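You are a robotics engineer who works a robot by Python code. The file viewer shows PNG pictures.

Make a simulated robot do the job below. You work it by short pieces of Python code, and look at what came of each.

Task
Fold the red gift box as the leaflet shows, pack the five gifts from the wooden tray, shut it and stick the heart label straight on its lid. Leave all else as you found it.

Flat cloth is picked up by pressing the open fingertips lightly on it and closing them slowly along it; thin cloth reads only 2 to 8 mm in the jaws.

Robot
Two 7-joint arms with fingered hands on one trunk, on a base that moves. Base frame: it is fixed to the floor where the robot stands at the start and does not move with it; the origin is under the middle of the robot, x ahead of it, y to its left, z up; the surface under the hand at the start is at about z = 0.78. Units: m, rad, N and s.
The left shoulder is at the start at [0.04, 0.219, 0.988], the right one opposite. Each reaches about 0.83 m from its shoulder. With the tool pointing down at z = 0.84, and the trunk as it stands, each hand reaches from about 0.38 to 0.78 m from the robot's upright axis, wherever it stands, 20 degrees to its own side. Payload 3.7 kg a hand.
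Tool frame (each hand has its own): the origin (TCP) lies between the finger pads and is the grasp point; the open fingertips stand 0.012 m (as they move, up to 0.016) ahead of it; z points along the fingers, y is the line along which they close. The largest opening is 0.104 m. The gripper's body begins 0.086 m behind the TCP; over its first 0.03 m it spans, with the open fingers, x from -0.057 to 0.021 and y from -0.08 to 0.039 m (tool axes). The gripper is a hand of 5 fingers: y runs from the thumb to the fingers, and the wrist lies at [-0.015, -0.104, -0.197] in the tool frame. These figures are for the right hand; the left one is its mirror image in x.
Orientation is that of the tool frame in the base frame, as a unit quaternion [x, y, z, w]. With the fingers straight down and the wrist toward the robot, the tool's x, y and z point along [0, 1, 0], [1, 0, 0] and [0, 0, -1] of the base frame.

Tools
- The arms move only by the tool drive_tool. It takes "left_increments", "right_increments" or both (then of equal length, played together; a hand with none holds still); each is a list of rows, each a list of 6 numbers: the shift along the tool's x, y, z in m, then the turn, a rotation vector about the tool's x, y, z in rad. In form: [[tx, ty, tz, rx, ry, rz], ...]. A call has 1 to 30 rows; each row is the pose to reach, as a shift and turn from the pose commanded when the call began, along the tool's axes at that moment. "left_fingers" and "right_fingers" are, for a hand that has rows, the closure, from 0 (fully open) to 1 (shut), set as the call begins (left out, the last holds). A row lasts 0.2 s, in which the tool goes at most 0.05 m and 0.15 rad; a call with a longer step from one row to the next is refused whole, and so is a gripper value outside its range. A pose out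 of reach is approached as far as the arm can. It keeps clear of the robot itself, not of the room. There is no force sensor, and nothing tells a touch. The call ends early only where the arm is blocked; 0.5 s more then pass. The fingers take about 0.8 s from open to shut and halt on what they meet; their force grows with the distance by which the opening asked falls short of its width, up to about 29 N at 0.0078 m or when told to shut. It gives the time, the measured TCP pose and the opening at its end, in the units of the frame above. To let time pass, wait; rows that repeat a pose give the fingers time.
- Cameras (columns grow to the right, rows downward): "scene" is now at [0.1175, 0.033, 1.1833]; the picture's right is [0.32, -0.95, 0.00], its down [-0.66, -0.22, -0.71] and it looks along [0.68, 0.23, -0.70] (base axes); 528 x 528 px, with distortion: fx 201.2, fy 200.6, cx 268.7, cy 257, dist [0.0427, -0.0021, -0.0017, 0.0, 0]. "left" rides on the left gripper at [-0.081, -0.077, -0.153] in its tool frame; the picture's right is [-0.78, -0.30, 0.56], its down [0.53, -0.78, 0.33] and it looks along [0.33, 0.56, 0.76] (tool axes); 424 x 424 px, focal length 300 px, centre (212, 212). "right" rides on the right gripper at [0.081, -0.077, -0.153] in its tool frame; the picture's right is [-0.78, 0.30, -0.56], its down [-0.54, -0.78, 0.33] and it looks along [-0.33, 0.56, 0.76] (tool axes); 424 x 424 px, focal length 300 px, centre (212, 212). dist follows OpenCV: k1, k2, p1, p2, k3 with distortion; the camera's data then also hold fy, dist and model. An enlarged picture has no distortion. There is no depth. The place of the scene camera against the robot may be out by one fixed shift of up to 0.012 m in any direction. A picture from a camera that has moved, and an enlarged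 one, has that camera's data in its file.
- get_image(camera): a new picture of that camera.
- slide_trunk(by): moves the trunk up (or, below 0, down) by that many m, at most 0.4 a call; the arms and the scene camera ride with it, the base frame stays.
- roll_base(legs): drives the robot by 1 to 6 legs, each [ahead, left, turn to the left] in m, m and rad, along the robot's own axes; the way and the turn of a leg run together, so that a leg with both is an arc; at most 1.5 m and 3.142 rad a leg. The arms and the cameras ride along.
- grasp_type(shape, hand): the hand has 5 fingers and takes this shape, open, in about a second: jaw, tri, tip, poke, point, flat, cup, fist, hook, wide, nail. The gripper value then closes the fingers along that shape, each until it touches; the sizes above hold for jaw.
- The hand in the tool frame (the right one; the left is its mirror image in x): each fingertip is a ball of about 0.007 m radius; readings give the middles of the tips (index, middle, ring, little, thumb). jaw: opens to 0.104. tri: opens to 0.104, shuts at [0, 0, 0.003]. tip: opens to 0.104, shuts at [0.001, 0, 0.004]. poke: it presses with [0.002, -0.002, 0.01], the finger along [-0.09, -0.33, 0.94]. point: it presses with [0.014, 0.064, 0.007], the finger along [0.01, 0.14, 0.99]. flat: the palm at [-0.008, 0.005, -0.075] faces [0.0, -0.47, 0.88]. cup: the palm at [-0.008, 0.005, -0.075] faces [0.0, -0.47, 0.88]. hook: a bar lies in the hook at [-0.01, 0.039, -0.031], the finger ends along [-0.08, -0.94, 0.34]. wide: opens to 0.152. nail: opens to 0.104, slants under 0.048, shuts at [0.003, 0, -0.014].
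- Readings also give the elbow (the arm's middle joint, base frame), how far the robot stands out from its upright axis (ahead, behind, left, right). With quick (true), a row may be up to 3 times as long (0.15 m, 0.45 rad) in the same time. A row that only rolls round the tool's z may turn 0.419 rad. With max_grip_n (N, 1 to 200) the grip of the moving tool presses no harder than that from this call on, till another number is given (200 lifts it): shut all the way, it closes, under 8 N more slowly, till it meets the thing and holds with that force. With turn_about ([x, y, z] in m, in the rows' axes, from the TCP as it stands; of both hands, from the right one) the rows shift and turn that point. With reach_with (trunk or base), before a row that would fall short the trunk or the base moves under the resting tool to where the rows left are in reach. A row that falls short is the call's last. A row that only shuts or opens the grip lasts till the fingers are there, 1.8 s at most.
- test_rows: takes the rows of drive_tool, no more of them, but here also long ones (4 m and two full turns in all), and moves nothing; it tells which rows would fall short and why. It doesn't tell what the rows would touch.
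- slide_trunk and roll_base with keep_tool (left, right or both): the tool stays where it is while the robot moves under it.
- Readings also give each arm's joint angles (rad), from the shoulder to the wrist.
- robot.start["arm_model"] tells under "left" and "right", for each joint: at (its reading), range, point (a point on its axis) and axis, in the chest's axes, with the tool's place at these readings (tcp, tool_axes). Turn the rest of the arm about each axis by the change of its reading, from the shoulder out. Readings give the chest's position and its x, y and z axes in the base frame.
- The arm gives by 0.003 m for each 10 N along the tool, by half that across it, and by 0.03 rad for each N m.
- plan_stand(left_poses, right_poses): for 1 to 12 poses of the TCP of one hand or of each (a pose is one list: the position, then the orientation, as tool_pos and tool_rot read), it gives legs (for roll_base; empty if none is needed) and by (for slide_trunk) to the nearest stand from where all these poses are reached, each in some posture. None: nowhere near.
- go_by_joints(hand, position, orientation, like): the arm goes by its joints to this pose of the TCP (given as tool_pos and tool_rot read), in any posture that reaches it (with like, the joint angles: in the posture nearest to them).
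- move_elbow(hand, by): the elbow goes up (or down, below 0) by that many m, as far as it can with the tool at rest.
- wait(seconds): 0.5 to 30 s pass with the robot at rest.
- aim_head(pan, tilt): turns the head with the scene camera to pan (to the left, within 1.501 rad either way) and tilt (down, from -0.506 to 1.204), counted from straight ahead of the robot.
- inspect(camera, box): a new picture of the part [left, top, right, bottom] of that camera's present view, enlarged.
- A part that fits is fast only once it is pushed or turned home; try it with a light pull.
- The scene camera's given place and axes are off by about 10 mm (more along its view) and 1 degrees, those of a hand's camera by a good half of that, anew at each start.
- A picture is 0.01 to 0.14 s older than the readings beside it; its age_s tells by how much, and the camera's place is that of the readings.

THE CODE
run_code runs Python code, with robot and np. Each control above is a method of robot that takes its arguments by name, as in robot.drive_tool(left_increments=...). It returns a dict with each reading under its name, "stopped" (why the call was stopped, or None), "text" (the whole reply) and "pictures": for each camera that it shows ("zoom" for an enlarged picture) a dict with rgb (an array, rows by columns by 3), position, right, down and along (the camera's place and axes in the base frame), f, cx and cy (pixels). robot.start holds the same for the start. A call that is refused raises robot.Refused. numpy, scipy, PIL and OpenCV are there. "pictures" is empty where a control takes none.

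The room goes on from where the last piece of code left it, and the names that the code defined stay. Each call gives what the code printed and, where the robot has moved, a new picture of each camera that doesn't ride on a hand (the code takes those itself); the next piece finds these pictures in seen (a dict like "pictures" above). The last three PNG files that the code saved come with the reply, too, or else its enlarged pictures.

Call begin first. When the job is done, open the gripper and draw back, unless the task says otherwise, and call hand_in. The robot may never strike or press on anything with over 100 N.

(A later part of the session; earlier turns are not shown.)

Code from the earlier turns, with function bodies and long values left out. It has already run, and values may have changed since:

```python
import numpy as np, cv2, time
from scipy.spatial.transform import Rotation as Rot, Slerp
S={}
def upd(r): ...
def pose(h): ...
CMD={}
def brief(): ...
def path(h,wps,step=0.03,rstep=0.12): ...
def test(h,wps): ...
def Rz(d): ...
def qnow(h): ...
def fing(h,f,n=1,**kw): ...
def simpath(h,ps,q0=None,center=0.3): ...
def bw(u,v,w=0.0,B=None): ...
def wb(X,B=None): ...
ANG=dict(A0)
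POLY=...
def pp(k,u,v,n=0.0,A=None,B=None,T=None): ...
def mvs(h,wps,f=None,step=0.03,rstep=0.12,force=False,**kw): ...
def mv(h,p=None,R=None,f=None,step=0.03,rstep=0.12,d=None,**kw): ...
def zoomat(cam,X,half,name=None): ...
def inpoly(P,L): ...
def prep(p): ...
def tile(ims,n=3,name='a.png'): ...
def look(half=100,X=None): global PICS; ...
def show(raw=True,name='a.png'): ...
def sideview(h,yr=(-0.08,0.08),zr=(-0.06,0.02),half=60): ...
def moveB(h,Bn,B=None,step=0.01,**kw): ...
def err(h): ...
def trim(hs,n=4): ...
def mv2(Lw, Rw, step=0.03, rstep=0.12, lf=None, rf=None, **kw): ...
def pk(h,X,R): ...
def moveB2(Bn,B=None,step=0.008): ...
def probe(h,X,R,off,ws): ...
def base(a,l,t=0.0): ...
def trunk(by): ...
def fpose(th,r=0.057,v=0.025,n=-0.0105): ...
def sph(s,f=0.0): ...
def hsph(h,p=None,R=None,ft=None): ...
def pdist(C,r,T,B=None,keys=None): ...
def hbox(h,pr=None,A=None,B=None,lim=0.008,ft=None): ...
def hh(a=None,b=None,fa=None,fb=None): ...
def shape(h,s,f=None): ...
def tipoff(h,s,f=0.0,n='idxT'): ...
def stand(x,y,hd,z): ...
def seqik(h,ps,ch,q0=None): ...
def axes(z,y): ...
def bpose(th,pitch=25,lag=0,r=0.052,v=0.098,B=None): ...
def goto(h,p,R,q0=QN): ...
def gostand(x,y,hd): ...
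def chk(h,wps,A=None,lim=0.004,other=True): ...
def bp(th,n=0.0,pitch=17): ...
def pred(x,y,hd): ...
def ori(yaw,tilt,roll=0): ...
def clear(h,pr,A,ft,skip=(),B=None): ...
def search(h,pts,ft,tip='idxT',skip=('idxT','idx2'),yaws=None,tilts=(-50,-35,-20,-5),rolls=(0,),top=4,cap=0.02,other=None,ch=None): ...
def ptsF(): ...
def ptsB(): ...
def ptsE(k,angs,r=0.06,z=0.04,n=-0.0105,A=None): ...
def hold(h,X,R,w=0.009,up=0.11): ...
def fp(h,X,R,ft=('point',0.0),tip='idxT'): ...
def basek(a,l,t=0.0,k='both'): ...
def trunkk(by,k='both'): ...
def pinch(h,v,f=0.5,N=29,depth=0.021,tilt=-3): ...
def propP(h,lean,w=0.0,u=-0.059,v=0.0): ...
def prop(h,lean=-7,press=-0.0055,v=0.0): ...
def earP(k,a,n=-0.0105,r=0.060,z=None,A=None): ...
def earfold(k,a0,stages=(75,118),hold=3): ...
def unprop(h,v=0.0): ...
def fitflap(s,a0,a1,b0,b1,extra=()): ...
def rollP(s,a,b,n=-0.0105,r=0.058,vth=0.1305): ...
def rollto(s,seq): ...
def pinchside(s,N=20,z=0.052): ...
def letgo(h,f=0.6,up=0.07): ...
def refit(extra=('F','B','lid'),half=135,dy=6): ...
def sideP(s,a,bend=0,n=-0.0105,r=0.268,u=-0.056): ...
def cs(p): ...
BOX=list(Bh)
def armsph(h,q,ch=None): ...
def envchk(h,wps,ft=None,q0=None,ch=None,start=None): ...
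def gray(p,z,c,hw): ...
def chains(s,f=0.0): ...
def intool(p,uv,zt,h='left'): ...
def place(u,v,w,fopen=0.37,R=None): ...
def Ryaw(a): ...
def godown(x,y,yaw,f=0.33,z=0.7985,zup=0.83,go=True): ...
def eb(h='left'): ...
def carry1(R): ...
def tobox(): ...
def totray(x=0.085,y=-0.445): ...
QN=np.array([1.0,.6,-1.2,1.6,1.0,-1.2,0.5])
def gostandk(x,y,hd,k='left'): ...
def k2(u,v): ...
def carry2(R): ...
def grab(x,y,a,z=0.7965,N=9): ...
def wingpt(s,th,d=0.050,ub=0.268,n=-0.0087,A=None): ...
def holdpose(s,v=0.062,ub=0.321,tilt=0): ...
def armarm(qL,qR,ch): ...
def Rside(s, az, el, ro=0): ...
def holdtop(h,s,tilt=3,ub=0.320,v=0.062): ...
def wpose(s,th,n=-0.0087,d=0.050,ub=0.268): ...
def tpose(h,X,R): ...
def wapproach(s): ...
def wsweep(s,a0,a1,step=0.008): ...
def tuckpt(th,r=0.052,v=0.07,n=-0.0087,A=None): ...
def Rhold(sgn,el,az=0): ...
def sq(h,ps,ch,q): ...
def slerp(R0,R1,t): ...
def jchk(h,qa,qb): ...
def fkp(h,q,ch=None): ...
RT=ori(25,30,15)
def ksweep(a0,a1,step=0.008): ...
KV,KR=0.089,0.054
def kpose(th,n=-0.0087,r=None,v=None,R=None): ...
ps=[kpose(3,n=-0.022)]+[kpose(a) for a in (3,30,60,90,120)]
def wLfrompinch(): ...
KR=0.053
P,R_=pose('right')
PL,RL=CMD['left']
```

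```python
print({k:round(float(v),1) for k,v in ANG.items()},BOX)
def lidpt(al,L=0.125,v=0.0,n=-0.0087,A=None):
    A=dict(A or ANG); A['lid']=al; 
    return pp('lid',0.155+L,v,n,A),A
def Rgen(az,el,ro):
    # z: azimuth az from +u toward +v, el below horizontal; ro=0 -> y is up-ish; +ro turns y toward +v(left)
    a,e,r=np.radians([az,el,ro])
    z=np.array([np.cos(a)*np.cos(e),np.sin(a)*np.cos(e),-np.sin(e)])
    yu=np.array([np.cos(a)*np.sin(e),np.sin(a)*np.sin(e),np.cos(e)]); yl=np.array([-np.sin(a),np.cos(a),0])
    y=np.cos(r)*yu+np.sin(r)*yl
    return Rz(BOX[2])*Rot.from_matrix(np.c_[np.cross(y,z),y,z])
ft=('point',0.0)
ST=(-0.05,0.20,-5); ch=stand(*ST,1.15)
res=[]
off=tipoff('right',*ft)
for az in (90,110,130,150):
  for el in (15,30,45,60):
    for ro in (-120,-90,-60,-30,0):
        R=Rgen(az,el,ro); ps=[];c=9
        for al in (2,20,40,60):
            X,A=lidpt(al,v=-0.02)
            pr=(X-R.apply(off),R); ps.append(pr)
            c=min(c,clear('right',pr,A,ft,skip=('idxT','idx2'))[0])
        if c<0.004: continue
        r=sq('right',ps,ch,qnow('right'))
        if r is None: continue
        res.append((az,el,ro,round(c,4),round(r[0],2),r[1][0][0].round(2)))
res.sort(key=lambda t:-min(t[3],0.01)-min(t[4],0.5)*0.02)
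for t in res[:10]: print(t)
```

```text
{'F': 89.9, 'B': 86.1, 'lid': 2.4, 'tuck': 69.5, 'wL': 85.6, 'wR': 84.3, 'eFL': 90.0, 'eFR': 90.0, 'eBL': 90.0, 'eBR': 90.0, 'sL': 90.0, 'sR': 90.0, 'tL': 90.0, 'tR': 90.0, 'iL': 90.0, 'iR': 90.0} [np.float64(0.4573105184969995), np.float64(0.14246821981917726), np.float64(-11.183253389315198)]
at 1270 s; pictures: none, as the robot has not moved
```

```python
cand=[]
for az in (70,90,110,130,150):
  for el in (15,30,45,60,75):
    for ro in (-150,-120,-90,-60,-30,0,30):
        R=Rgen(az,el,ro); ps=[];c=9
        for al in (2,20,40,60):
            X,A=lidpt(al,v=-0.02)
            pr=(X-R.apply(off),R); ps.append(pr)
            c=min(c,clear('right',pr,A,ft,skip=('idxT','idx2'))[0])
        if c>0.004: cand.append((az,el,ro,c,ps))
print(len(cand),[(c[0],c[1],c[2],round(c[3]*1000)) for c in cand])
for ST in [(0.0,0.20,-5),(0.0,0.16,5)]:
    ch=stand(*ST,1.18); res=[]
    for az,el,ro,c,ps in cand:
        r=sq('right',ps,ch,qnow('right'))
        if r is None: continue
        res.append((az,el,ro,round(c,4),round(r[0],2),r[1][0][0].round(2)))
    res.sort(key=lambda t:-min(t[3],0.01)-min(t[4],0.5)*0.02)
    print(ST)
    for t in res[:6]: print(t)
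```

```text
22 [(110, 45, 30, 8), (110, 60, 0, 5), (110, 60, 30, 7), (110, 75, 0, 4), (110, 75, 30, 5), (130, 45, 30, 12), (130, 60, -30, 4), (130, 60, 0, 10), (130, 60, 30, 9), (130, 75, -30, 4), (130, 75, 0, 6), (130, 75, 30, 6), (150, 30, 30, 4), (150, 45, 0, 8), (150, 45, 30, 15), (150, 60, -60, 5), (150, 60, -30, 12), (150, 60, 0, 12), (150, 60, 30, 11), (150, 75, -30, 7), (150, 75, 0, 8), (150, 75, 30, 6)]
(0.0, 0.2, -5)
(130, 75, -30, 0.004, 0.43, array([ 1.31,  0.36, -1.02,  0.73,  1.94, -1.57, -1.27]))
(110, 75, 0, 0.0041, 0.36, array([ 1.35,  0.28, -1.01,  0.55,  1.95, -1.65, -1.55]))
(150, 60, -60, 0.0046, 0.31, array([ 1.31,  0.27, -0.96,  0.47,  1.97, -1.7 , -1.11]))
(130, 60, -30, 0.0044, 0.14, array([ 1.34,  0.16, -0.79,  0.18,  1.89, -1.77, -1.51]))
(0.0, 0.16, 5)
(110, 75, 0, 0.0041, 0.5, array([ 1.2 ,  0.57, -0.94,  0.99,  1.96, -1.51, -1.31]))
(130, 75, -30, 0.004, 0.55, array([ 1.18,  0.62, -0.93,  1.09,  1.93, -1.46, -1.06]))
(150, 60, -60, 0.0046, 0.46, array([ 1.13,  0.57, -0.86,  0.96,  1.99, -1.54, -0.86]))
(110, 60, 0, 0.005, 0.43, array([ 1.06,  0.5 , -0.69,  0.84,  2.  , -1.58, -1.46]))
(130, 60, -30, 0.0044, 0.44, array([ 1.06,  0.53, -0.73,  0.88,  2.  , -1.57, -1.17]))
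(150, 75, -30, 0.0073, 0.18, array([ 1.43,  0.25, -1.12,  0.3 ,  1.98, -1.83, -1.63]))
at 1270 s; pictures: none, as the robot has not moved
```

```python
cand=[]
for az in (130,150,170,190):
  for el in (45,60,75,88):
    for ro in (-180,-150,-120,-90,-60):
        R=Rgen(az,el,ro); ps=[];c=9
        for al in (2,20,40,60):
            X,A=lidpt(al,L=0.141,v=0.0)
            pr=(X-R.apply(off),R); ps.append(pr)
            c=min(c,clear('right',pr,A,ft,skip=('idxT','idx2'))[0])
        if c>0.003: cand.append((az,el,ro,c,ps))
print(len(cand),[(c[0],c[1],c[2],round(c[3]*1000)) for c in cand])
for ST in [(0.0,0.18,0),(0.02,0.12,8),(-0.03,0.16,5)]:
    ch=stand(*ST,1.19); res=[]
    for az,el,ro,c,ps in cand:
        r=sq('right',ps,ch,qnow('right'))
        if r is None: continue
        res.append((az,el,ro,round(c,4),round(r[0],2),r[1][0][0].round(2)))
    res.sort(key=lambda t:-min(t[3],0.01)-min(t[4],0.5)*0.02)
    print(ST)
    for t in res[:5]: print(t)
```

```text
33 [(130, 45, -180, 4), (150, 45, -180, 8), (150, 45, -150, 5), (150, 60, -180, 5), (150, 60, -150, 5), (150, 60, -60, 5), (170, 45, -180, 11), (170, 45, -150, 11), (170, 45, -120, 10), (170, 45, -90, 6), (170, 45, -60, 13), (170, 60, -180, 7), (170, 60, -150, 8), (170, 60, -120, 5), (170, 60, -90, 4), (170, 60, -60, 13), (170, 75, -60, 9), (170, 88, -60, 6), (190, 45, -180, 12), (190, 45, -150, 13), (190, 45, -120, 15), (190, 45, -90, 16), (190, 45, -60, 17), (190, 60, -180, 8), (190, 60, -150, 9), (190, 60, -120, 11), (190, 60, -90, 13), (190, 60, -60, 13), (190, 75, -120, 4), (190, 75, -90, 9), (190, 75, -60, 9), (190, 88, -90, 5), (190, 88, -60, 6)]
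(0.0, 0.18, 0)
(170, 45, -150, 0.0115, 0.51, array([ 1.6 ,  0.5 , -1.49,  1.22,  1.88, -1.49,  0.7 ]))
(170, 45, -120, 0.0105, 0.49, array([ 1.39,  0.52, -1.22,  1.04,  1.96, -1.52,  0.06]))
(190, 60, -120, 0.011, 0.47, array([ 1.48,  0.45, -1.33,  0.96,  1.93, -1.54, -0.36]))
(190, 60, -150, 0.0092, 0.59, array([ 1.62,  0.53, -1.49,  1.34,  1.75, -1.42,  0.39]))
(190, 60, -180, 0.0077, 0.52, array([ 1.8 ,  0.39, -1.71,  1.41,  1.69, -1.49,  1.03]))
(0.02, 0.12, 8)
(170, 45, -150, 0.0115, 0.52, array([ 1.59,  0.63, -1.47,  1.47,  1.84, -1.43,  0.94]))
(170, 45, -120, 0.0105, 0.6, array([ 1.3 ,  0.69, -1.16,  1.36,  1.9 , -1.41,  0.3 ]))
(190, 60, -120, 0.011, 0.57, array([ 1.42,  0.63, -1.28,  1.29,  1.89, -1.44, -0.1 ]))
(190, 45, -150, 0.0131, 0.46, array([ 1.63,  0.52, -1.54,  1.23,  1.95, -1.54,  0.48]))
(190, 75, -90, 0.0086, 0.51, array([ 1.37,  0.55, -1.19,  1.09,  1.94, -1.5 , -0.8 ]))
(-0.03, 0.16, 5)
(170, 45, -150, 0.0115, 0.51, array([ 1.6 ,  0.52, -1.48,  1.14,  1.87, -1.5 ,  0.69]))
(170, 45, -120, 0.0105, 0.48, array([ 1.39,  0.53, -1.2 ,  0.96,  1.94, -1.53,  0.05]))
(190, 60, -150, 0.0092, 0.58, array([ 1.61,  0.55, -1.48,  1.27,  1.74, -1.43,  0.38]))
(190, 60, -120, 0.011, 0.46, array([ 1.48,  0.46, -1.31,  0.87,  1.92, -1.55, -0.38]))
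(170, 60, -150, 0.0077, 0.52, array([ 1.62,  0.61, -1.49,  1.46,  1.63, -1.37,  0.87]))
at 1270 s; pictures: none, as the robot has not moved
```

```python
RLID=Rgen(170,45,-150)
offL=tipoff('left','point',0.0)
A60=dict(ANG,lid=62,B=88)
cand=[]
for az in (-50,-35,-20,0):
  for el in (0,12,25,40):
    for ro in (-90,-60,-30,0,30,60,90):
        R=Rgen(az,el,ro); ps=[];c=9
        pts=[(bw(-0.0785-0.009,0,0.048),A60),tuckpt(70,r=0.046,v=0,A=A60),tuckpt(106,r=0.046,v=0,A=A60),tuckpt(103,r=0.046,v=0,A=dict(A60,lid=69))]
        for X,A in pts:
            pr=(X-R.apply(offL),R); ps.append(pr)
            c=min(c,clear('left',pr,A,ft,skip=('idxT','idx2'))[0])
        if c>0.002: cand.append((az,el,ro,c,ps))
print(len(cand),[(c[0],c[1],c[2],round(c[3]*1000)) for c in cand])
print([wb(X).round(3) for X,A in pts])
for ST in [(-0.03,0.16,5),(-0.06,0.12,10)]:
  for zc in (1.10,1.18):
    ch=stand(*ST,zc); res=[]
    for az,el,ro,c,ps in cand:
      for nm,q in (('now',qnow('left')),('QN',QN)):
        r=sq('left',ps,ch,q)
        if r is None: continue
        res.append((az,el,ro,nm,round(c,4),round(r[0],2),r[1][0][0].round(2),r[1][0][1].round(2)))
    res.sort(key=lambda t:-min(t[4],0.008)-min(t[5],0.5)*0.02)
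    print(ST,zc)
    for t in res[:6]: print(t)
```

```text
40 [(-50, 0, 90, 7), (-50, 12, 90, 10), (-50, 25, 90, 14), (-50, 40, 60, 13), (-50, 40, 90, 14), (-35, 0, 90, 9), (-35, 12, 90, 12), (-35, 25, 60, 12), (-35, 25, 90, 16), (-35, 40, 30, 13), (-35, 40, 60, 16), (-35, 40, 90, 16), (-20, 0, 90, 9), (-20, 12, 60, 6), (-20, 12, 90, 14), (-20, 25, 30, 7), (-20, 25, 60, 16), (-20, 25, 90, 17), (-20, 40, -30, 8), (-20, 40, 0, 16), (-20, 40, 30, 17), (-20, 40, 60, 18), (-20, 40, 90, 18), (0, 0, -90, 14), (0, 0, -60, 3), (0, 0, 90, 3), (0, 12, -60, 8), (0, 12, 60, 7), (0, 12, 90, 14), (0, 25, -60, 13), (0, 25, -30, 10), (0, 25, 0, 9), (0, 25, 30, 14), (0, 25, 60, 13), (0, 25, 90, 17), (0, 40, -30, 16), (0, 40, 0, 18), (0, 40, 30, 19), (0, 40, 60, 19), (0, 40, 90, 17)]
[array([-0.088, -0.   ,  0.048]), array([-0.094, -0.   ,  0.134]), array([-0.073, -0.   ,  0.114]), array([-0.078, -0.   ,  0.096])]
(-0.03, 0.16, 5) 1.1
(0, 25, 30, 'now', 0.0139, 0.5, array([-0.05,  0.15, -1.16,  1.73,  1.44,  1.2 , -1.05]), array([-0.02,  0.41,  0.78]))
(0, 25, 30, 'QN', 0.0139, 0.49, array([-0.01,  0.16, -1.22,  1.73, -1.66, -1.25,  2.08]), array([-0.01,  0.42,  0.78]))
(-20, 0, 90, 'now', 0.0094, 0.4, array([-0.06,  0.05, -1.18,  1.76,  1.58,  1.19, -0.13]), array([-0.02,  0.38,  0.78]))
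(-20, 12, 60, 'now', 0.0059, 0.48, array([-0.01,  0.19, -1.21,  1.74,  1.48,  1.14, -0.47]), array([-0.01,  0.42,  0.79]))
(0, 25, 0, 'now', 0.0089, 0.35, array([ 0.13,  0.45, -1.3 ,  1.86,  1.51,  1.06, -1.32]), array([0.02, 0.51, 0.81]))
(0, 25, 0, 'QN', 0.0089, 0.35, array([ 0.09,  0.44, -1.26,  1.86, -1.66, -1.02,  1.82]), array([0.01, 0.5 , 0.81]))
(-0.03, 0.16, 5) 1.18
(-35, 0, 90, 'now', 0.0088, 0.55, array([ 0.03,  0.27, -1.26,  1.64,  1.57,  1.02,  0.21]), array([-0.  ,  0.45,  0.87]))
(-20, 25, 60, 'now', 0.0158, 0.55, array([-0.05,  0.19, -1.19,  1.65,  1.62,  1.11, -0.57]), array([-0.02,  0.42,  0.87]))
(0, 25, 0, 'now', 0.0089, 0.62, array([ 0.11,  0.37, -1.31,  1.53,  1.33,  1.1 , -1.04]), array([0.02, 0.48, 0.88]))
(0, 25, 0, 'QN', 0.0089, 0.62, array([ 0.15,  0.38, -1.37,  1.54, -1.76, -1.15,  2.09]), array([0.03, 0.48, 0.88]))
(0, 25, 30, 'now', 0.0139, 0.5, array([-0.04,  0.1 , -1.16,  1.41,  1.34,  1.25, -0.76]), array([-0.01,  0.39,  0.86]))
(0, 25, 30, 'QN', 0.0139, 0.53, array([ 0.04,  0.13, -1.28,  1.41, -1.7 , -1.33,  2.36]), array([0.01, 0.4 , 0.86]))
(-0.06, 0.12, 10) 1.1
(0, 25, 30, 'now', 0.0139, 0.48, array([ 0.06,  0.22, -1.18,  1.74,  1.56,  1.13, -1.02]), array([-0.04,  0.4 ,  0.79]))
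(0, 25, 30, 'QN', 0.0139, 0.48, array([ 0.06,  0.22, -1.17,  1.74, -1.59, -1.12,  2.12]), array([-0.04,  0.4 ,  0.79]))
(-20, 0, 90, 'now', 0.0094, 0.45, array([ 0.02,  0.12, -1.16,  1.79,  1.7 ,  1.1 , -0.13]), array([-0.05,  0.36,  0.78]))
(0, 25, 0, 'now', 0.0089, 0.38, array([ 0.26,  0.5 , -1.32,  1.83,  1.57,  0.97, -1.22]), array([-0.01,  0.49,  0.82]))
(0, 25, 0, 'QN', 0.0089, 0.38, array([ 0.13,  0.46, -1.16,  1.83, -1.66, -0.84,  1.93]), array([-0.04,  0.47,  0.81]))
(-20, 12, 60, 'now', 0.0059, 0.48, array([ 0.1 ,  0.26, -1.22,  1.74,  1.59,  1.06, -0.44]), array([-0.03,  0.41,  0.79]))
(-0.06, 0.12, 10) 1.18
(-35, 0, 90, 'now', 0.0088, 0.55, array([ 0.12,  0.32, -1.26,  1.63,  1.63,  0.91,  0.26]), array([-0.03,  0.43,  0.88]))
(-20, 25, 60, 'now', 0.0158, 0.54, array([ 0.05,  0.25, -1.19,  1.66,  1.71,  1.01, -0.55]), array([-0.05,  0.41,  0.87]))
(-20, 40, -30, 'now', 0.0084, 0.54, array([ 0.69,  0.77, -1.52,  1.69,  1.01,  0.34, -0.57]), array([0.06, 0.57, 0.99]))
(-20, 40, -30, 'QN', 0.0084, 0.54, array([ 0.4 ,  0.71, -1.12,  1.69,  0.07,  0.21,  0.2 ]), array([0.01, 0.55, 0.95]))
(0, 25, -30, 'now', 0.0097, 0.55, array([ 0.39,  0.62, -1.42,  1.63,  1.31,  0.76, -1.17]), array([0.02, 0.53, 0.93]))
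(0, 25, -30, 'QN', 0.0097, 0.51, array([-0.24,  0.1 , -0.33,  1.63, -0.79,  0.47,  0.33]), array([-0.12,  0.36,  0.87]))
at 1270 s; pictures: none, as the robot has not moved
```

```python
mv('right',d=[0.0,-0.03,0.06])
gostand(-0.03,0.16,5)
trunk(1.18-S['chest position'][2])
robot.aim_head(pan=-0.15,tilt=0.68)
brief()
shape('left','point',0.0)
RS=Rgen(-20,25,60)
PL,RL=CMD['left']
wL=[tpose('left',bw(-0.13,0.03,0.15),RS),tpose('left',bw(-0.108,0.0,0.050),RS)]
chk('left',wL,lim=0.012); print(simpath('left',path('left',wL)))
RLID=Rgen(170,45,-150)
def lpose(al,L=0.141,v=0.0,n=-0.0087,R=None):
    X,A=lidpt(al,L=L,v=v,n=n); return tpose('right',X,R or RLID)
wR=[lpose(ANG['lid'],L=0.23,n=-0.03),lpose(ANG['lid'],n=-0.024)]
chk('right',wR,lim=0.012); print(simpath('right',path('right',wR)))
```

```text
base None [-0.0277, 0.1575, 0.093]
trunk None [-0.0279, 0.1569, 1.1821]
t=1274.1 
 left: p=[0.3989 0.2649 0.9373] z=[ 0.98 -0.21 -0.04] y=[ 0.21  0.98 -0.01] err=[0. 0. 0.]mm 0.0deg w=0.0446 el=[0.0816, 0.4772, 0.8947]
 right: p=[0.4464 0.1565 1.1375] z=[-0.54  0.06 -0.84] y=[ 0.78  0.4  -0.48] err=[0. 0. 0.]mm 0.0deg w=0.0001 el=[0.337, -0.1346, 1.2178]
left near {} hh 0.198 ik (True, 0.38)
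(True, 0.38, array([-0.1294,  0.2078, -1.1554,  1.6906,  1.5426,  1.0778, -0.5608]))
right near {} hh 0.203 ik (True, 0.35)
(True, 0.34, array([ 1.6399,  0.4896, -1.5221,  1.0597,  1.9123, -1.5068,  0.6405]))
at 1277 s; pictures: scene
```

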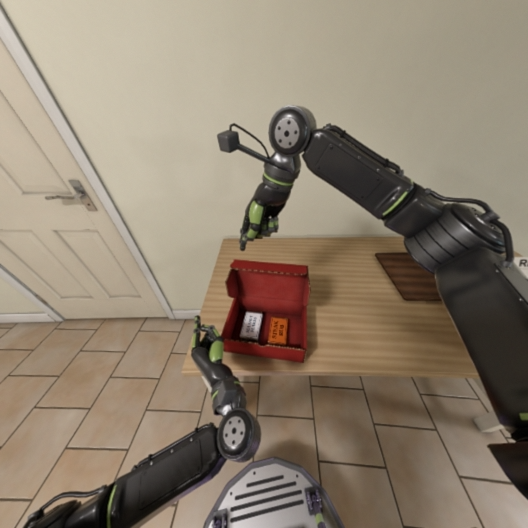

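```python
test('left',wL)
p_,R_=wL[-1]; print(p_+R_.apply([0.015,-0.104,-0.197]))
test('right',wR)
```

```text
[0.0898 0.1688 0.8147]
at 1277 s; pictures: scene
```

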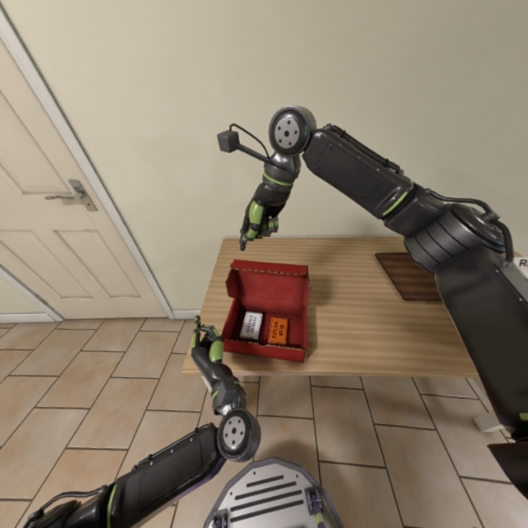

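```python
print(test('left',wL)); print(test('right',wR))
for o in [(-35,25,60),(-50,25,90),(-35,40,60),(-50,40,60),(-20,40,0),(-35,40,30)]:
    R=Rgen(*o); w=[tpose('left',bw(-0.13,0.03,0.15),R),tpose('left',bw(-0.090,0.0,0.050),R)]
    print(o,(w[-1][0]+R.apply([0.015,-0.104,-0.197])).round(3),simpath('left',path('left',w)),test('left',w).split('\n')[0][:200])
```

```text
every row is in reach
left fingertips at the last pose, as now bent (base frame): [[0.347, 0.162, 0.825], [0.257, 0.162, 0.802], [0.251, 0.172, 0.791], [0.247, 0.181, 0.783], [0.307, 0.154, 0.828]]
every row is in reach
right fingertips at the last pose, as now bent (base frame): [[0.566, 0.12, 1.0], [0.552, 0.067, 1.075], [0.554, 0.05, 1.075], [0.557, 0.038, 1.073], [0.56, 0.109, 1.04]]
(-35, 25, 60) [0.118 0.233 0.815] (True, 0.28, array([-0.0263,  0.3958, -1.1639,  1.7788,  1.6336,  0.8231, -0.4966])) every row is in reach
(-50, 25, 90) [0.129 0.248 0.887] (True, 0.05, array([ 0.1208,  0.5089, -1.2569,  2.051 ,  2.3084,  0.8912, -0.6023])) every row is in reach
(-35, 40, 60) [0.12  0.23  0.874] (True, 0.1, array([-0.0423,  0.4043, -1.1209,  1.9899,  2.1071,  0.8847, -1.0962])) every row is in reach
(-50, 40, 60) [0.147 0.292 0.874] (True, 0.07, array([ 0.3215,  0.6642, -1.4238,  2.0286,  2.2418,  0.786 , -0.8829])) every row is in reach
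(-20, 40, 0) [0.161 0.32  0.829] (True, 0.22, array([ 0.1175,  0.6412, -1.1603,  1.8595,  1.5862,  0.525 , -1.1454])) every row is in reach
(-35, 40, 30) [0.15  0.304 0.835] (True, 0.19, array([ 0.1173,  0.6204, -1.2003,  1.8916,  1.7808,  0.5904, -0.9527])) every row is in reach
at 1277 s; pictures: scene
```

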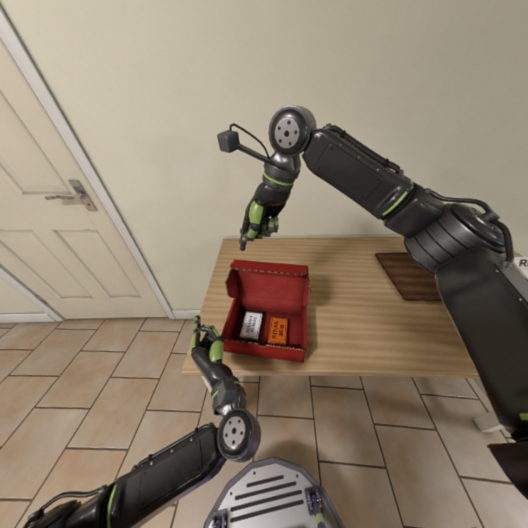

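```python
RS=Rgen(-30,25,60)
wL=[tpose('left',bw(-0.13,0.03,0.15),RS),tpose('left',bw(-0.106,0.0,0.050),RS)]
chk('left',wL,lim=0.012)
mvs('left',wL,step=0.025); mvs('right',wR,step=0.025)
trim(['left','right'] if False else 'left',2); trim('right',2)
brief()
refit(extra=('lid','tuck','wL','wR'))
show(raw=False)
```

```text
left near {} hh 0.198 ik (True, 0.31)
t=1284.5 
 left: p=[0.3055 0.1391 0.7883] z=[ 0.68 -0.59 -0.43] y=[0.73 0.51 0.45] err=[ 0.2 -0.6 -0.4]mm 0.1deg w=0.0 el=[0.07, 0.4939, 0.8964]
 right: p=[0.5197 0.0909 1.0343] z=[-0.66  0.25 -0.71] y=[ 0.75  0.25 -0.61] err=[0.1 0.2 0.4]mm 0.1deg w=0.0001 el=[0.3334, -0.1535, 1.1607]
fit {'x': 455.2, 'y': 143.0, 'yaw': -12.1, 'lid': 1.6, 'tuck': 68.6, 'wL': 84.1, 'wR': 83.1} inl 0.95
at 1285 s; pictures: scene, a.png
```

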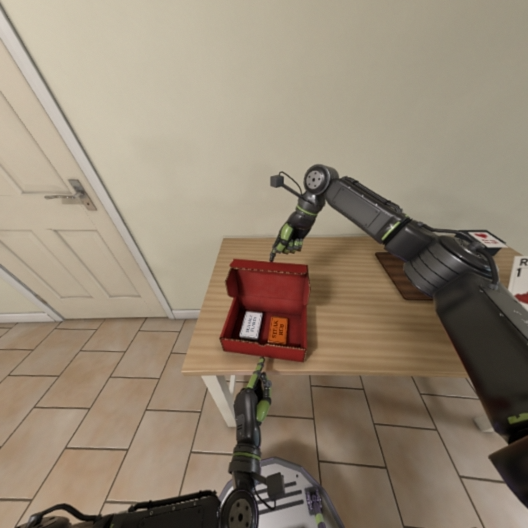

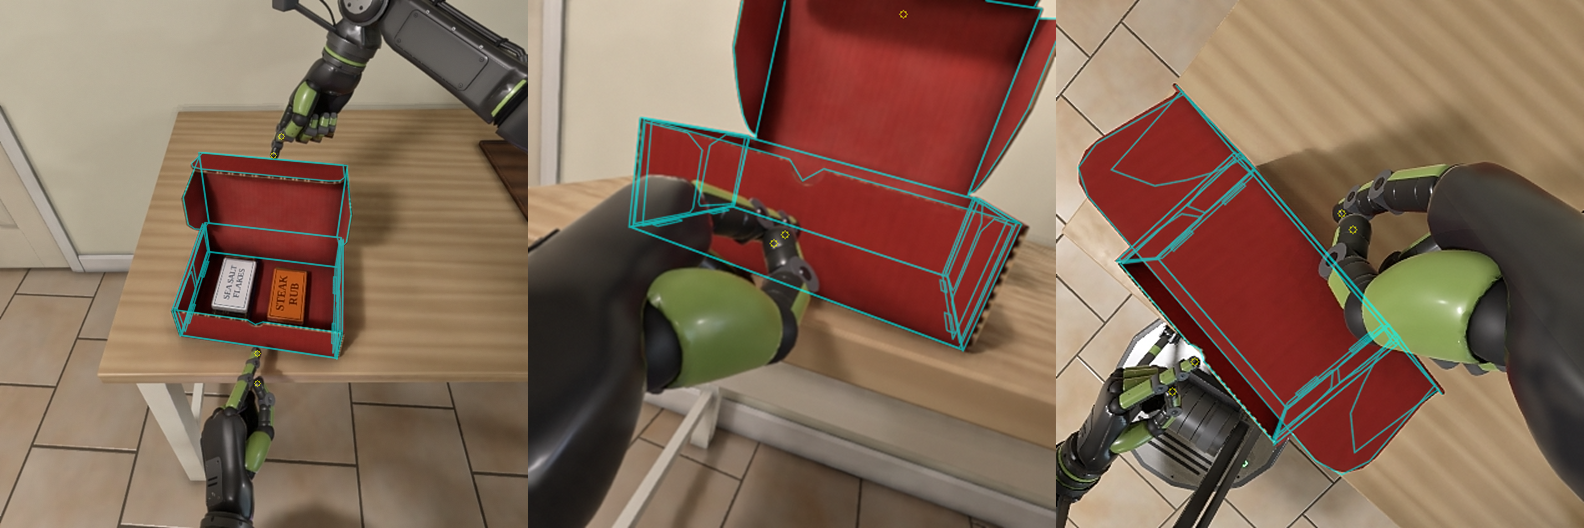

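```python
mvs('left',[tpose('left',bw(-0.0875,0.0,0.050),RS)],step=0.008)
def lsweep(a0,a1,step=0.008,**k):
    n=max(1,int(abs(a1-a0)/4))
    mvs('right',[lpose(a,**k) for a in np.linspace(a0,a1,n+1)],step=step)
lsweep(ANG['lid'],22)
ANG['lid']=16; ANG['B']=88
refit(extra=('B','lid','tuck','wL','wR'))
brief()
show(raw=False)
zl=zoomat('scene',bw(0.06,0.11,0.08),28); zr=zoomat('scene',bw(0.06,-0.11,0.08),28)
tile([zl['rgb'],zr['rgb']],2,'b.png')
```

```text
fit {'x': 453.1, 'y': 143.0, 'yaw': -11.6, 'B': 89.2, 'lid': 15.0, 'tuck': 67.9, 'wL': 84.5, 'wR': 83.0} inl 0.96
t=1288.2 
 left: p=[0.3219 0.1372 0.7903] z=[ 0.68 -0.6  -0.42] y=[0.73 0.51 0.46] err=[-0.5 -1.4 -0. ]mm 0.3deg w=0.0 el=[0.0772, 0.4942, 0.8969]
 right: p=[0.4567 0.1044 1.0289] z=[-0.65  0.26 -0.71] y=[ 0.76  0.24 -0.6 ] err=[ 1.   1.1 -2.2]mm 0.7deg w=0.0962 el=[0.3158, -0.1951, 1.1472]
at 1288 s; pictures: scene, a.png, b.png
```

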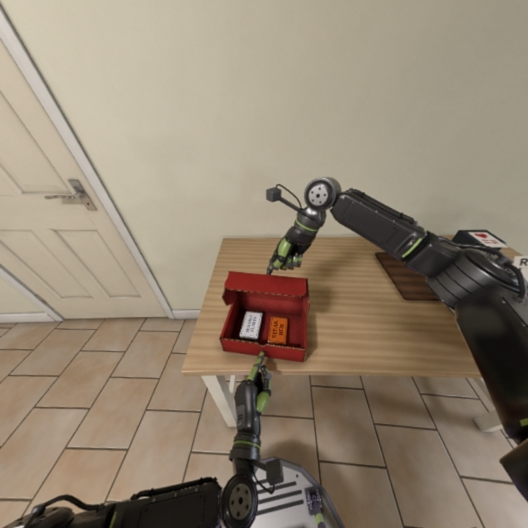

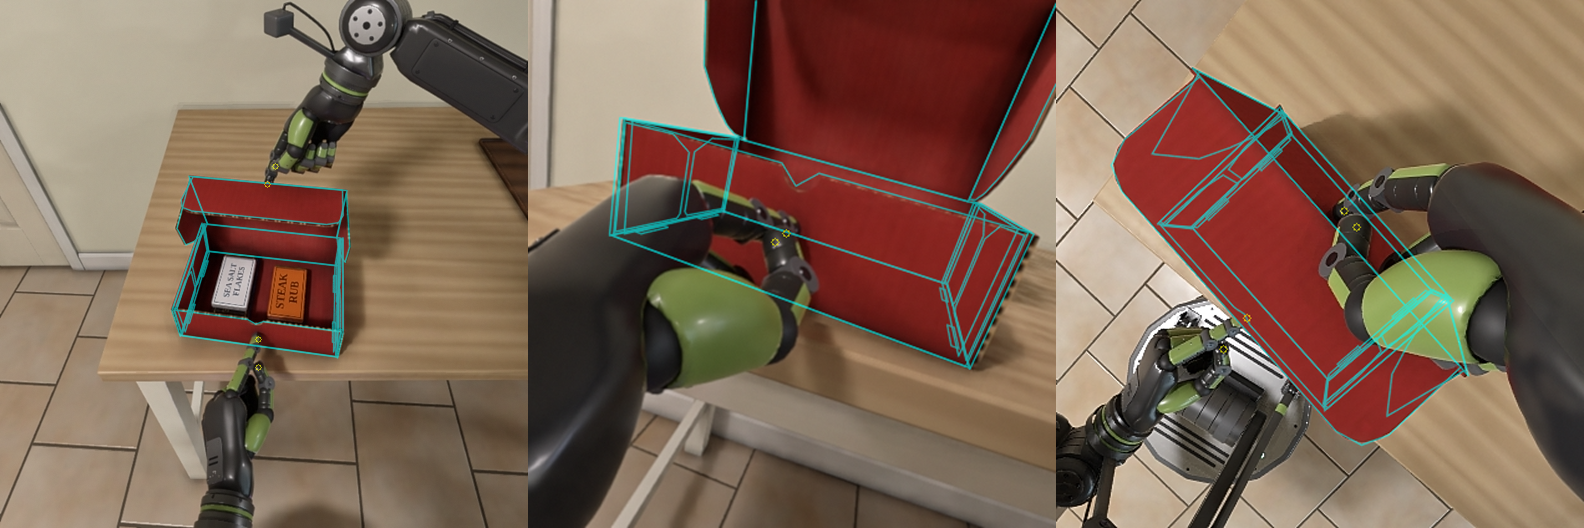

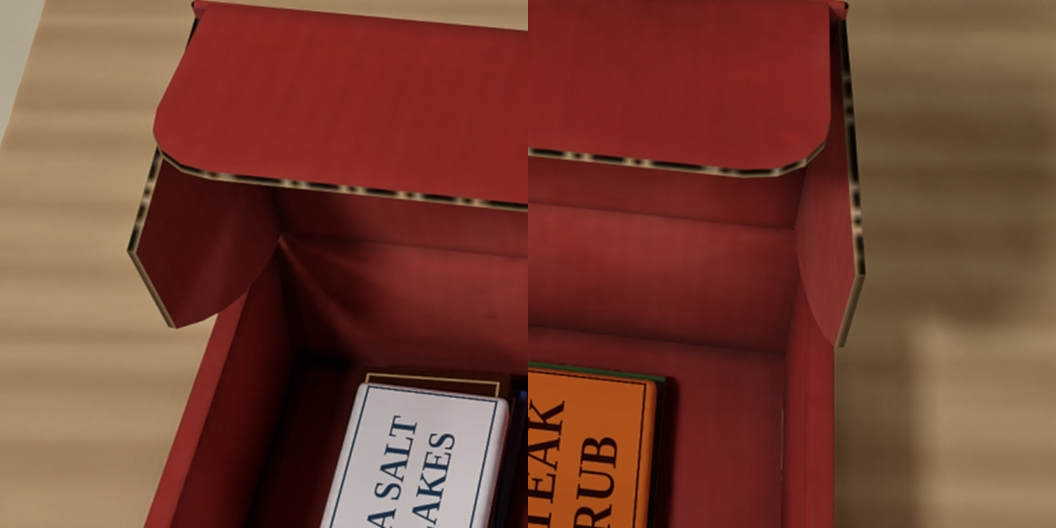

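```python
def lcheck(guess):
    ANG['lid']=guess
    refit(extra=('B','lid','tuck','wL','wR'))
    P,R_=pose('right'); print('tip',wb(P+R_.apply(tipoff('right','point',0.0))).round(4),'model',wb(lidpt(ANG['lid'],L=0.141)[0]).round(4))
    brief()
    show(raw=False)
    zl=zoomat('scene',bw(0.03,0.11,0.08),28); zr=zoomat('scene',bw(0.03,-0.11,0.08),28)
    tile([zl['rgb'],zr['rgb']],2,'b.png')
lsweep(19,34)
lcheck(30)
```

```text
fit {'x': 450.6, 'y': 143.6, 'yaw': -12.2, 'B': 89.2, 'lid': 29.2, 'tuck': 62.0, 'wL': 85.4, 'wR': 84.8} inl 0.89
tip [0.0162 0.0017 0.2074] model [ 0.0202 -0.      0.2075]
t=1290.1 
 left: p=[0.3202 0.1384 0.7898] z=[ 0.68 -0.6  -0.42] y=[0.73 0.51 0.46] err=[-2.2 -0.2 -0.5]mm 0.4deg w=0.0958 el=[0.0791, 0.491, 0.8954]
 right: p=[0.4188 0.1127 1.0211] z=[-0.64  0.27 -0.72] y=[ 0.77  0.24 -0.59] err=[2.8 1.2 3.8]mm 1.8deg w=0.0962 el=[0.305, -0.21, 1.1356]
at 1290 s; pictures: scene, a.png, b.png
```

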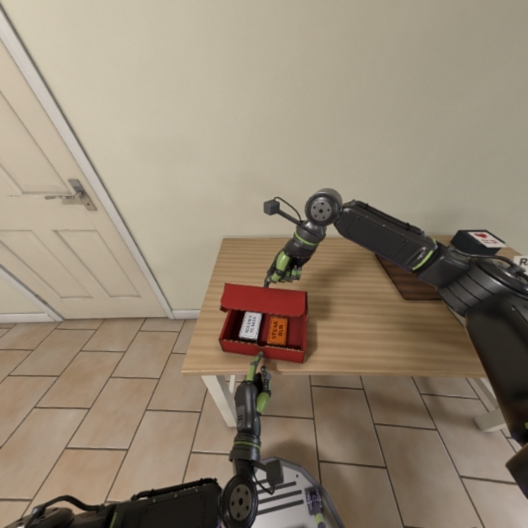

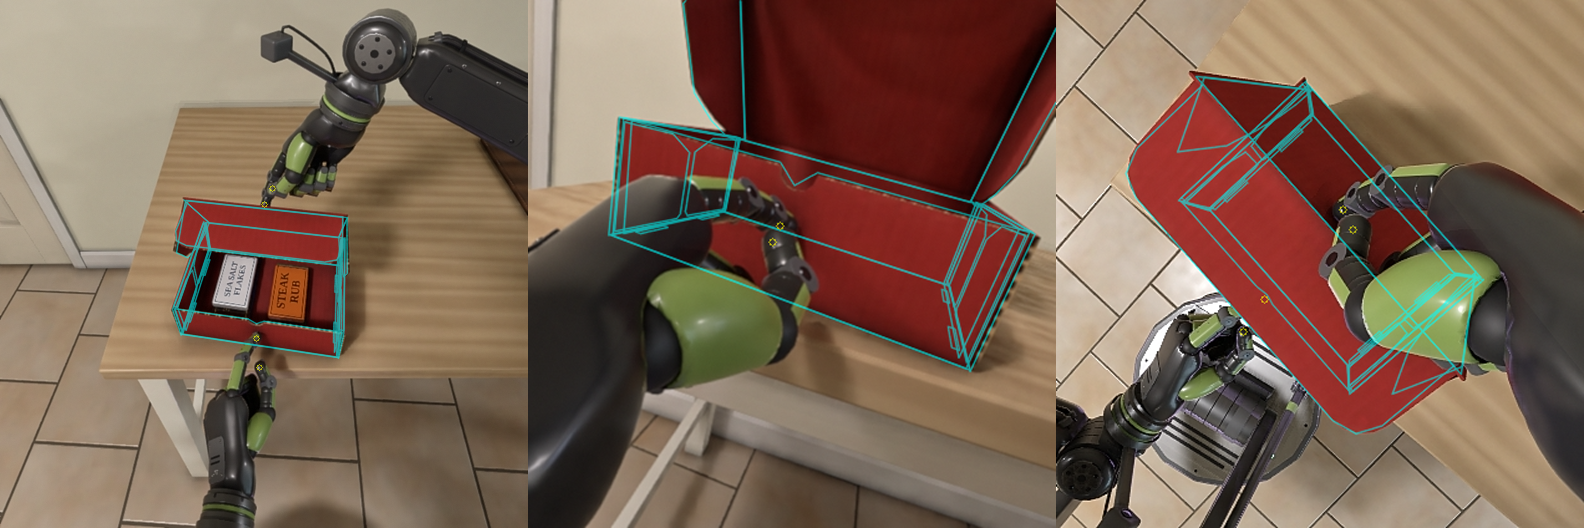

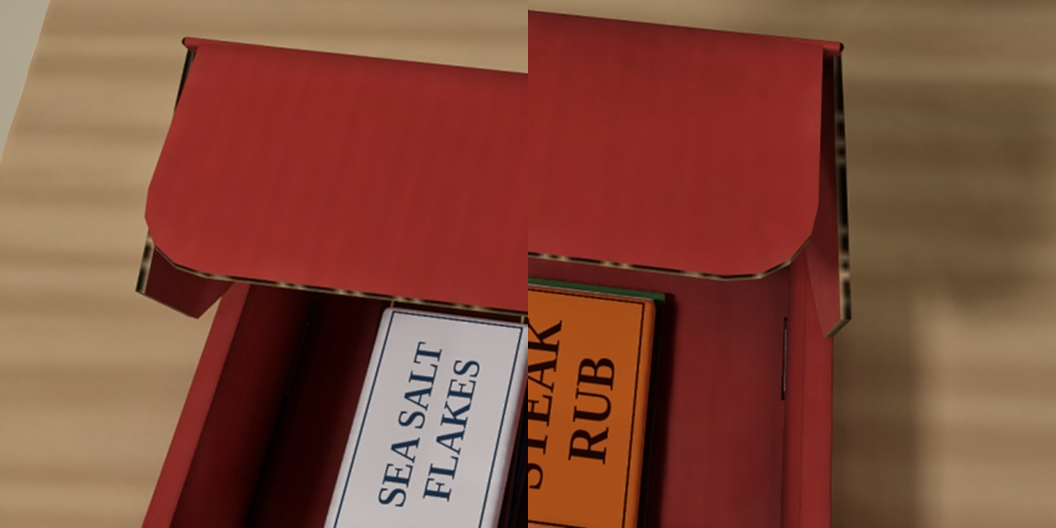

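```python
ims=[]
for s in (1,-1):
    ims.append(zoomat('left',bw(0.045,s*0.112,0.082),36)['rgb'])
for s in (1,-1):
    ims.append(zoomat('right',bw(0.045,s*0.112,0.082),45)['rgb'])
tile(ims,2,'b.png')
print(POLY['wL'])
print({k:np.round(POLY[k],4).tolist() for k in ('sL','tL','iL','lid','F')})
```

```text
[(0.157, 0.11), (0.163, 0.127), (0.174, 0.142), (0.195, 0.16), (0.223, 0.177), (0.28, 0.177), (0.303, 0.11)]
{'sL': [[-0.08, 0.12], [-0.08, 0.1975], [0.08, 0.1975], [0.08, 0.12]], 'tL': [[-0.076, 0.1975], [-0.076, 0.2035], [0.076, 0.2035], [0.076, 0.1975]], 'iL': [[-0.076, 0.2035], [-0.073, 0.279], [0.073, 0.279], [0.076, 0.2035]], 'lid': [[0.155, -0.11], [0.31, -0.11], [0.31, 0.11], [0.155, 0.11]], 'F': [[-0.0785, -0.118], [-0.156, -0.118], [-0.156, -0.011], [-0.146, 0.0], [-0.156, 0.011], [-0.156, 0.118], [-0.0785, 0.118]]}
at 1290 s; pictures: b.png
```

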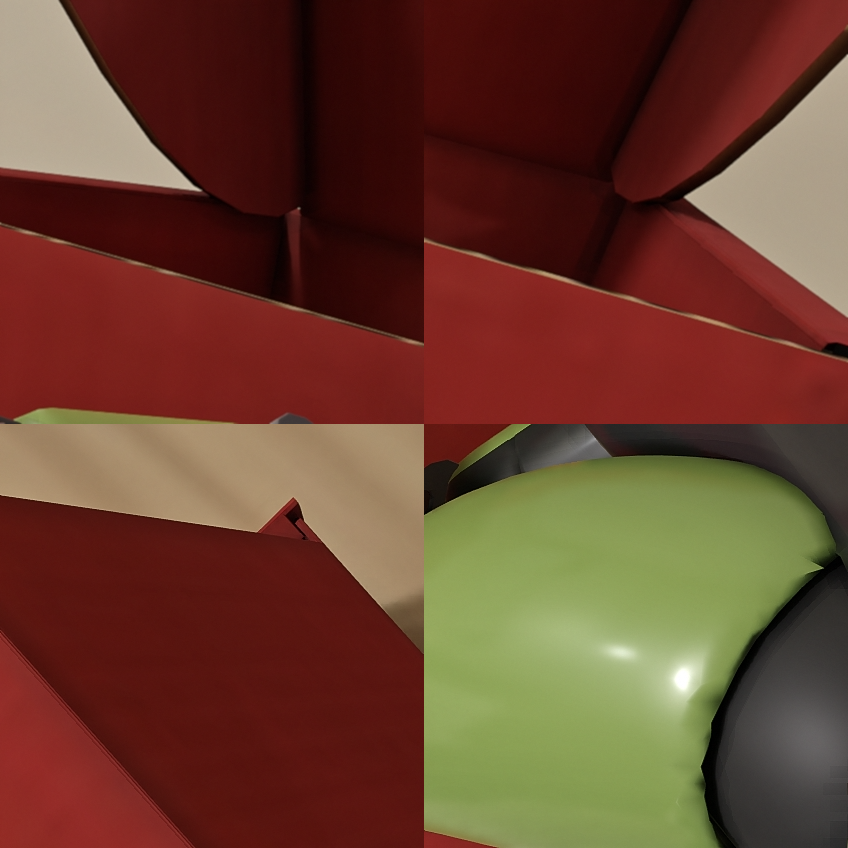

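```python
lsweep(33,10,step=0.01)
mvs('right',[lpose(4,n=-0.02),lpose(2,L=0.22,n=-0.035)],step=0.02)
mvs('left',[tpose('left',bw(-0.115,0.0,0.055),RS),tpose('left',bw(-0.13,0.04,0.15),RS)],step=0.02)
ANG['lid']=5;ANG['tuck']=69;ANG['B']=87
refit(extra=('B','lid','tuck','wL','wR'))
show(raw=False)
def straddle(s,al,wa=97,h=0.115,d=0.046,vin=0.03,nl=-0.0087,nw=-0.0087,A=None):
    A=dict(A or ANG); k='wL' if s>0 else 'wR'; A['lid']=al; A[k]=wa
    T=pp(k,0.155+h,s*(0.110+d),nw,A); I=pp('lid',0.155+h,s*(0.110-vin),nl,A)
    y=(I-T); L=np.linalg.norm(y); y/=L
    e=pp('lid',0.3,0,0,A)-pp('lid',0.2,0,0,A); e/=np.linalg.norm(e)
    z=np.cross(e,y)*(-s); z/=np.linalg.norm(z)
    R=Rot.from_matrix(np.c_[np.cross(y,z),y,z])
    return ((T+I)/2-0.0035*z,R),L,A
for s,hd in ((-1,'right'),(1,'left')):
    for al in (5,40):
        pr,L,A=straddle(s,al)
        print(hd,al,pr[1].apply([0,0,1]).round(2),pr[1].apply([0,1,0]).round(2),round(L,4),hbox(hd,pr,A=A,ft=('tip',1-(L-0.014)/0.104),lim=0.012))
```

```text
fit {'x': 450.7, 'y': 143.0, 'yaw': -12.2, 'B': 89.0, 'lid': 10.5, 'tuck': 69.2, 'wL': 83.9, 'wR': 83.7} inl 0.96
right 5 [-0.32  0.95 -0.04] [0.95 0.32 0.06] 0.0645 {'lid': (-3, 'idxT'), 'wR': (0, 'thT')}
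right 40 [-0.21  0.92 -0.32] [0.76 0.36 0.54] 0.0645 {'lid': (-3, 'idxT'), 'wR': (0, 'thT')}
left 5 [-0.68 -0.73 -0.04] [ 0.73 -0.68  0.06] 0.0645 {'lid': (-3, 'idxT'), 'wL': (0, 'thT')}
left 40 [-0.57 -0.76 -0.32] [ 0.54 -0.64  0.54] 0.0645 {'lid': (-3, 'idxT'), 'wL': (0, 'thT')}
at 1297 s; pictures: scene, a.png
```

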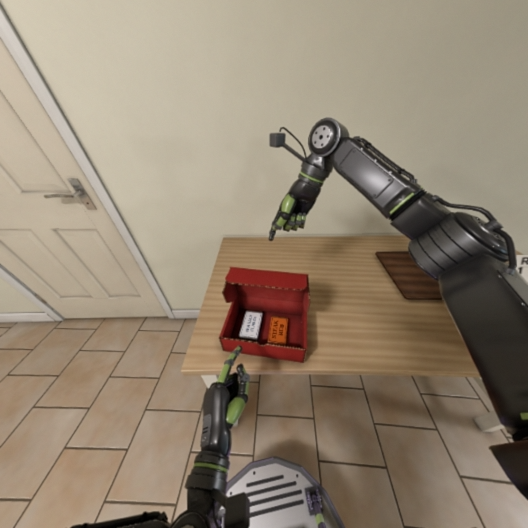

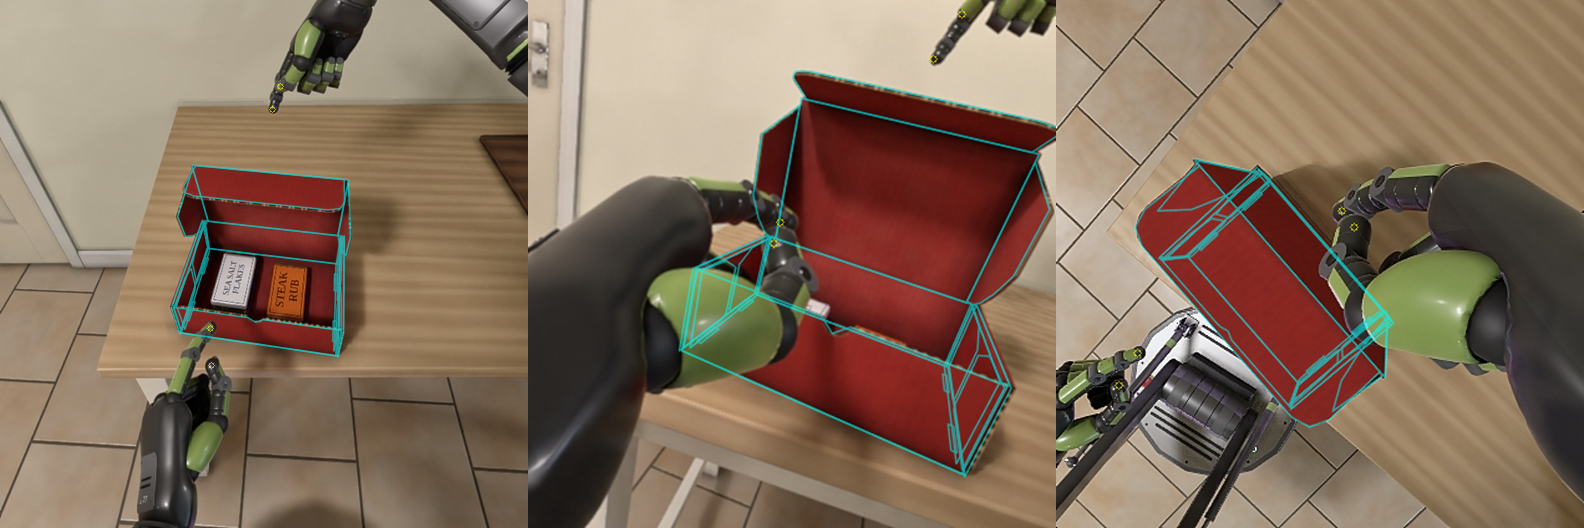

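```python
mv('right',d=[0,-0.03,0.06])
RS2=Rgen(-25,32,60)
wL=[tpose('left',bw(-0.115,-0.012,0.075),RS2),tpose('left',bw(-0.10,-0.012,0.058),RS2)]
chk('left',wL,lim=0.012)
d_=Rz(BOX[2]+4).apply([1,0,0])
end=(wL[-1][0]+0.075*d_,RS2)
print(hbox('left',end,B=[BOX[0]+0.062*d_[0],BOX[1]+0.062*d_[1],BOX[2]],lim=0.015))
mvs('left',wL,step=0.02)
mvs('left',[end],step=0.008)
mvs('left',[(end[0]-0.04*d_+[0,0,0.03],RS2),(end[0]-0.06*d_+[0,0.05,0.10],RS2)],step=0.02)
BOX[0]+=0.06*d_[0]; BOX[1]+=0.06*d_[1]; BOX[2]+=3
refit(extra=('B','lid','tuck','wL','wR'))
show(raw=False)
```

```text
left near {'F': (11, 'idxT')} hh 0.321 ik (True, 0.29)
{'F': (-2, 'idxT'), 'table': (4, 'lit2')}
fit {'x': 508.6, 'y': 141.0, 'yaw': -5.2, 'B': 89.9, 'lid': 9.4, 'tuck': 69.6, 'wL': 84.5, 'wR': 83.8} inl 0.97
at 1304 s; pictures: scene, a.png
```

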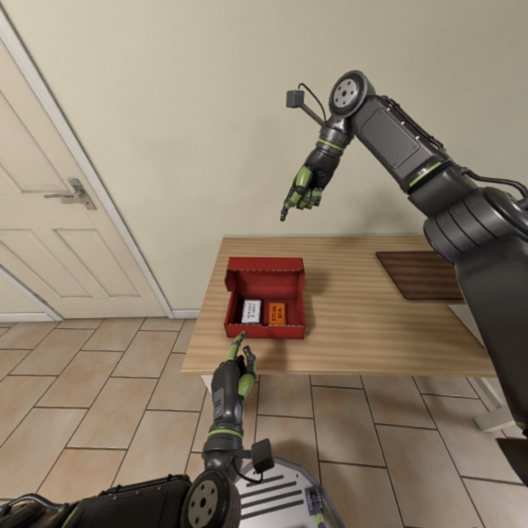

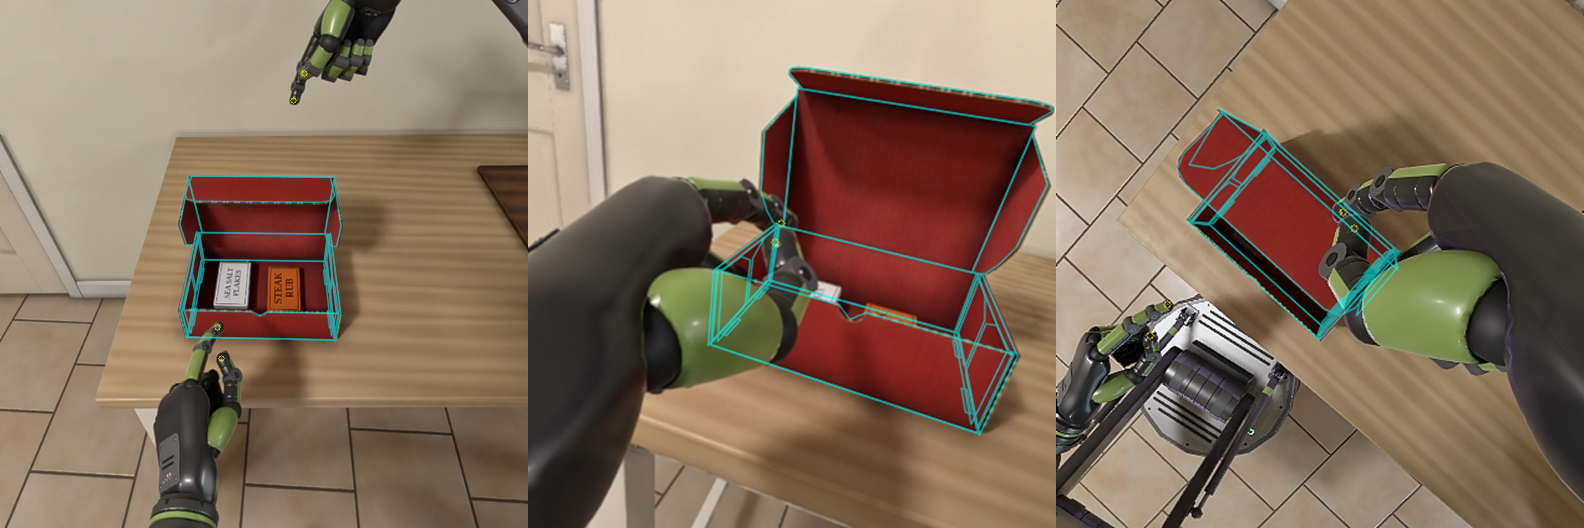

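```python
QS=np.array([0.55,0.65,-0.45,1.4,2.1,-1.35,0.1])
for ST in [(0.03,0.18,-5),(0.06,0.18,-5),(0.0,0.18,-5)]:
  for zc in (1.10,1.18):
    ch=stand(*ST,zc); o=[]
    for s,hd in ((-1,'right'),(1,'left')):
        r=sq(hd,[straddle(s,al)[0] for al in (8,25,42)],ch,QS)
        o.append(None if r is None else (round(r[0],2),r[1][0][0].round(2),r[1][-1][0].round(2)))
    print(ST,zc,o)
print(envchk('right',[straddle(-1,8)[0]],ch=stand(0.03,0.18,-5,1.18),q0=QS,start=straddle(-1,8)[0]))
```

```text
(0.03, 0.18, -5) 1.1 [(0.58, array([ 0.73,  0.34, -0.19,  1.18,  1.94, -1.43,  0.16]), array([ 0.52,  0.35, -0.11,  1.42,  1.97, -1.42, -0.4 ])), (0.56, array([ 0.73,  0.35, -0.19,  1.16,  1.95, -1.44,  0.15]), array([ 0.52,  0.36, -0.1 ,  1.4 ,  1.99, -1.44, -0.41]))]
(0.03, 0.18, -5) 1.18 [(0.54, array([ 0.68,  0.3 , -0.2 ,  0.99,  1.94, -1.47, -0.07]), array([ 0.47,  0.32, -0.14,  1.22,  1.98, -1.47, -0.64])), (0.52, array([ 0.69,  0.31, -0.2 ,  0.96,  1.95, -1.49, -0.08]), array([ 0.48,  0.33, -0.14,  1.2 ,  1.99, -1.48, -0.65]))]
(0.06, 0.18, -5) 1.1 [(0.6, array([ 0.62,  0.38, -0.16,  1.35,  1.95, -1.4 ,  0.22]), array([ 0.42,  0.37, -0.07,  1.55,  1.98, -1.4 , -0.36])), (0.59, array([ 0.63,  0.38, -0.16,  1.34,  1.95, -1.41,  0.22]), array([ 0.43,  0.37, -0.07,  1.54,  1.99, -1.41, -0.36]))]
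(0.06, 0.18, -5) 1.18 [(0.56, array([ 0.56,  0.34, -0.18,  1.18,  1.95, -1.44, -0.01]), array([ 0.36,  0.34, -0.11,  1.37,  1.99, -1.45, -0.6 ])), (0.55, array([ 0.57,  0.34, -0.18,  1.16,  1.96, -1.44, -0.01]), array([ 0.37,  0.35, -0.11,  1.36,  1.99, -1.45, -0.6 ]))]
(0.0, 0.18, -5) 1.1 [(0.55, array([ 0.84,  0.3 , -0.21,  0.98,  1.93, -1.46,  0.08]), array([ 0.62,  0.32, -0.14,  1.26,  1.96, -1.45, -0.45])), (0.52, array([ 0.85,  0.32, -0.21,  0.95,  1.95, -1.49,  0.06]), array([ 0.63,  0.34, -0.13,  1.23,  1.99, -1.47, -0.47]))]
(0.0, 0.18, -5) 1.18 [(0.5, array([ 0.82,  0.26, -0.21,  0.75,  1.92, -1.51, -0.17]), array([ 0.58,  0.29, -0.16,  1.05,  1.97, -1.5 , -0.69])), (0.47, array([ 0.84,  0.27, -0.22,  0.7 ,  1.93, -1.54, -0.19]), array([ 0.6 ,  0.31, -0.16,  1.02,  1.99, -1.52, -0.71]))]
right: leaflet-hand 0.280 leaflet-arm 0.279 box/table-arm 0.133 margin 0.61 elbow [ 0.25 -0.17  0.96]
0.13252289166999665
at 1304 s; pictures: none, as the robot has not moved
```

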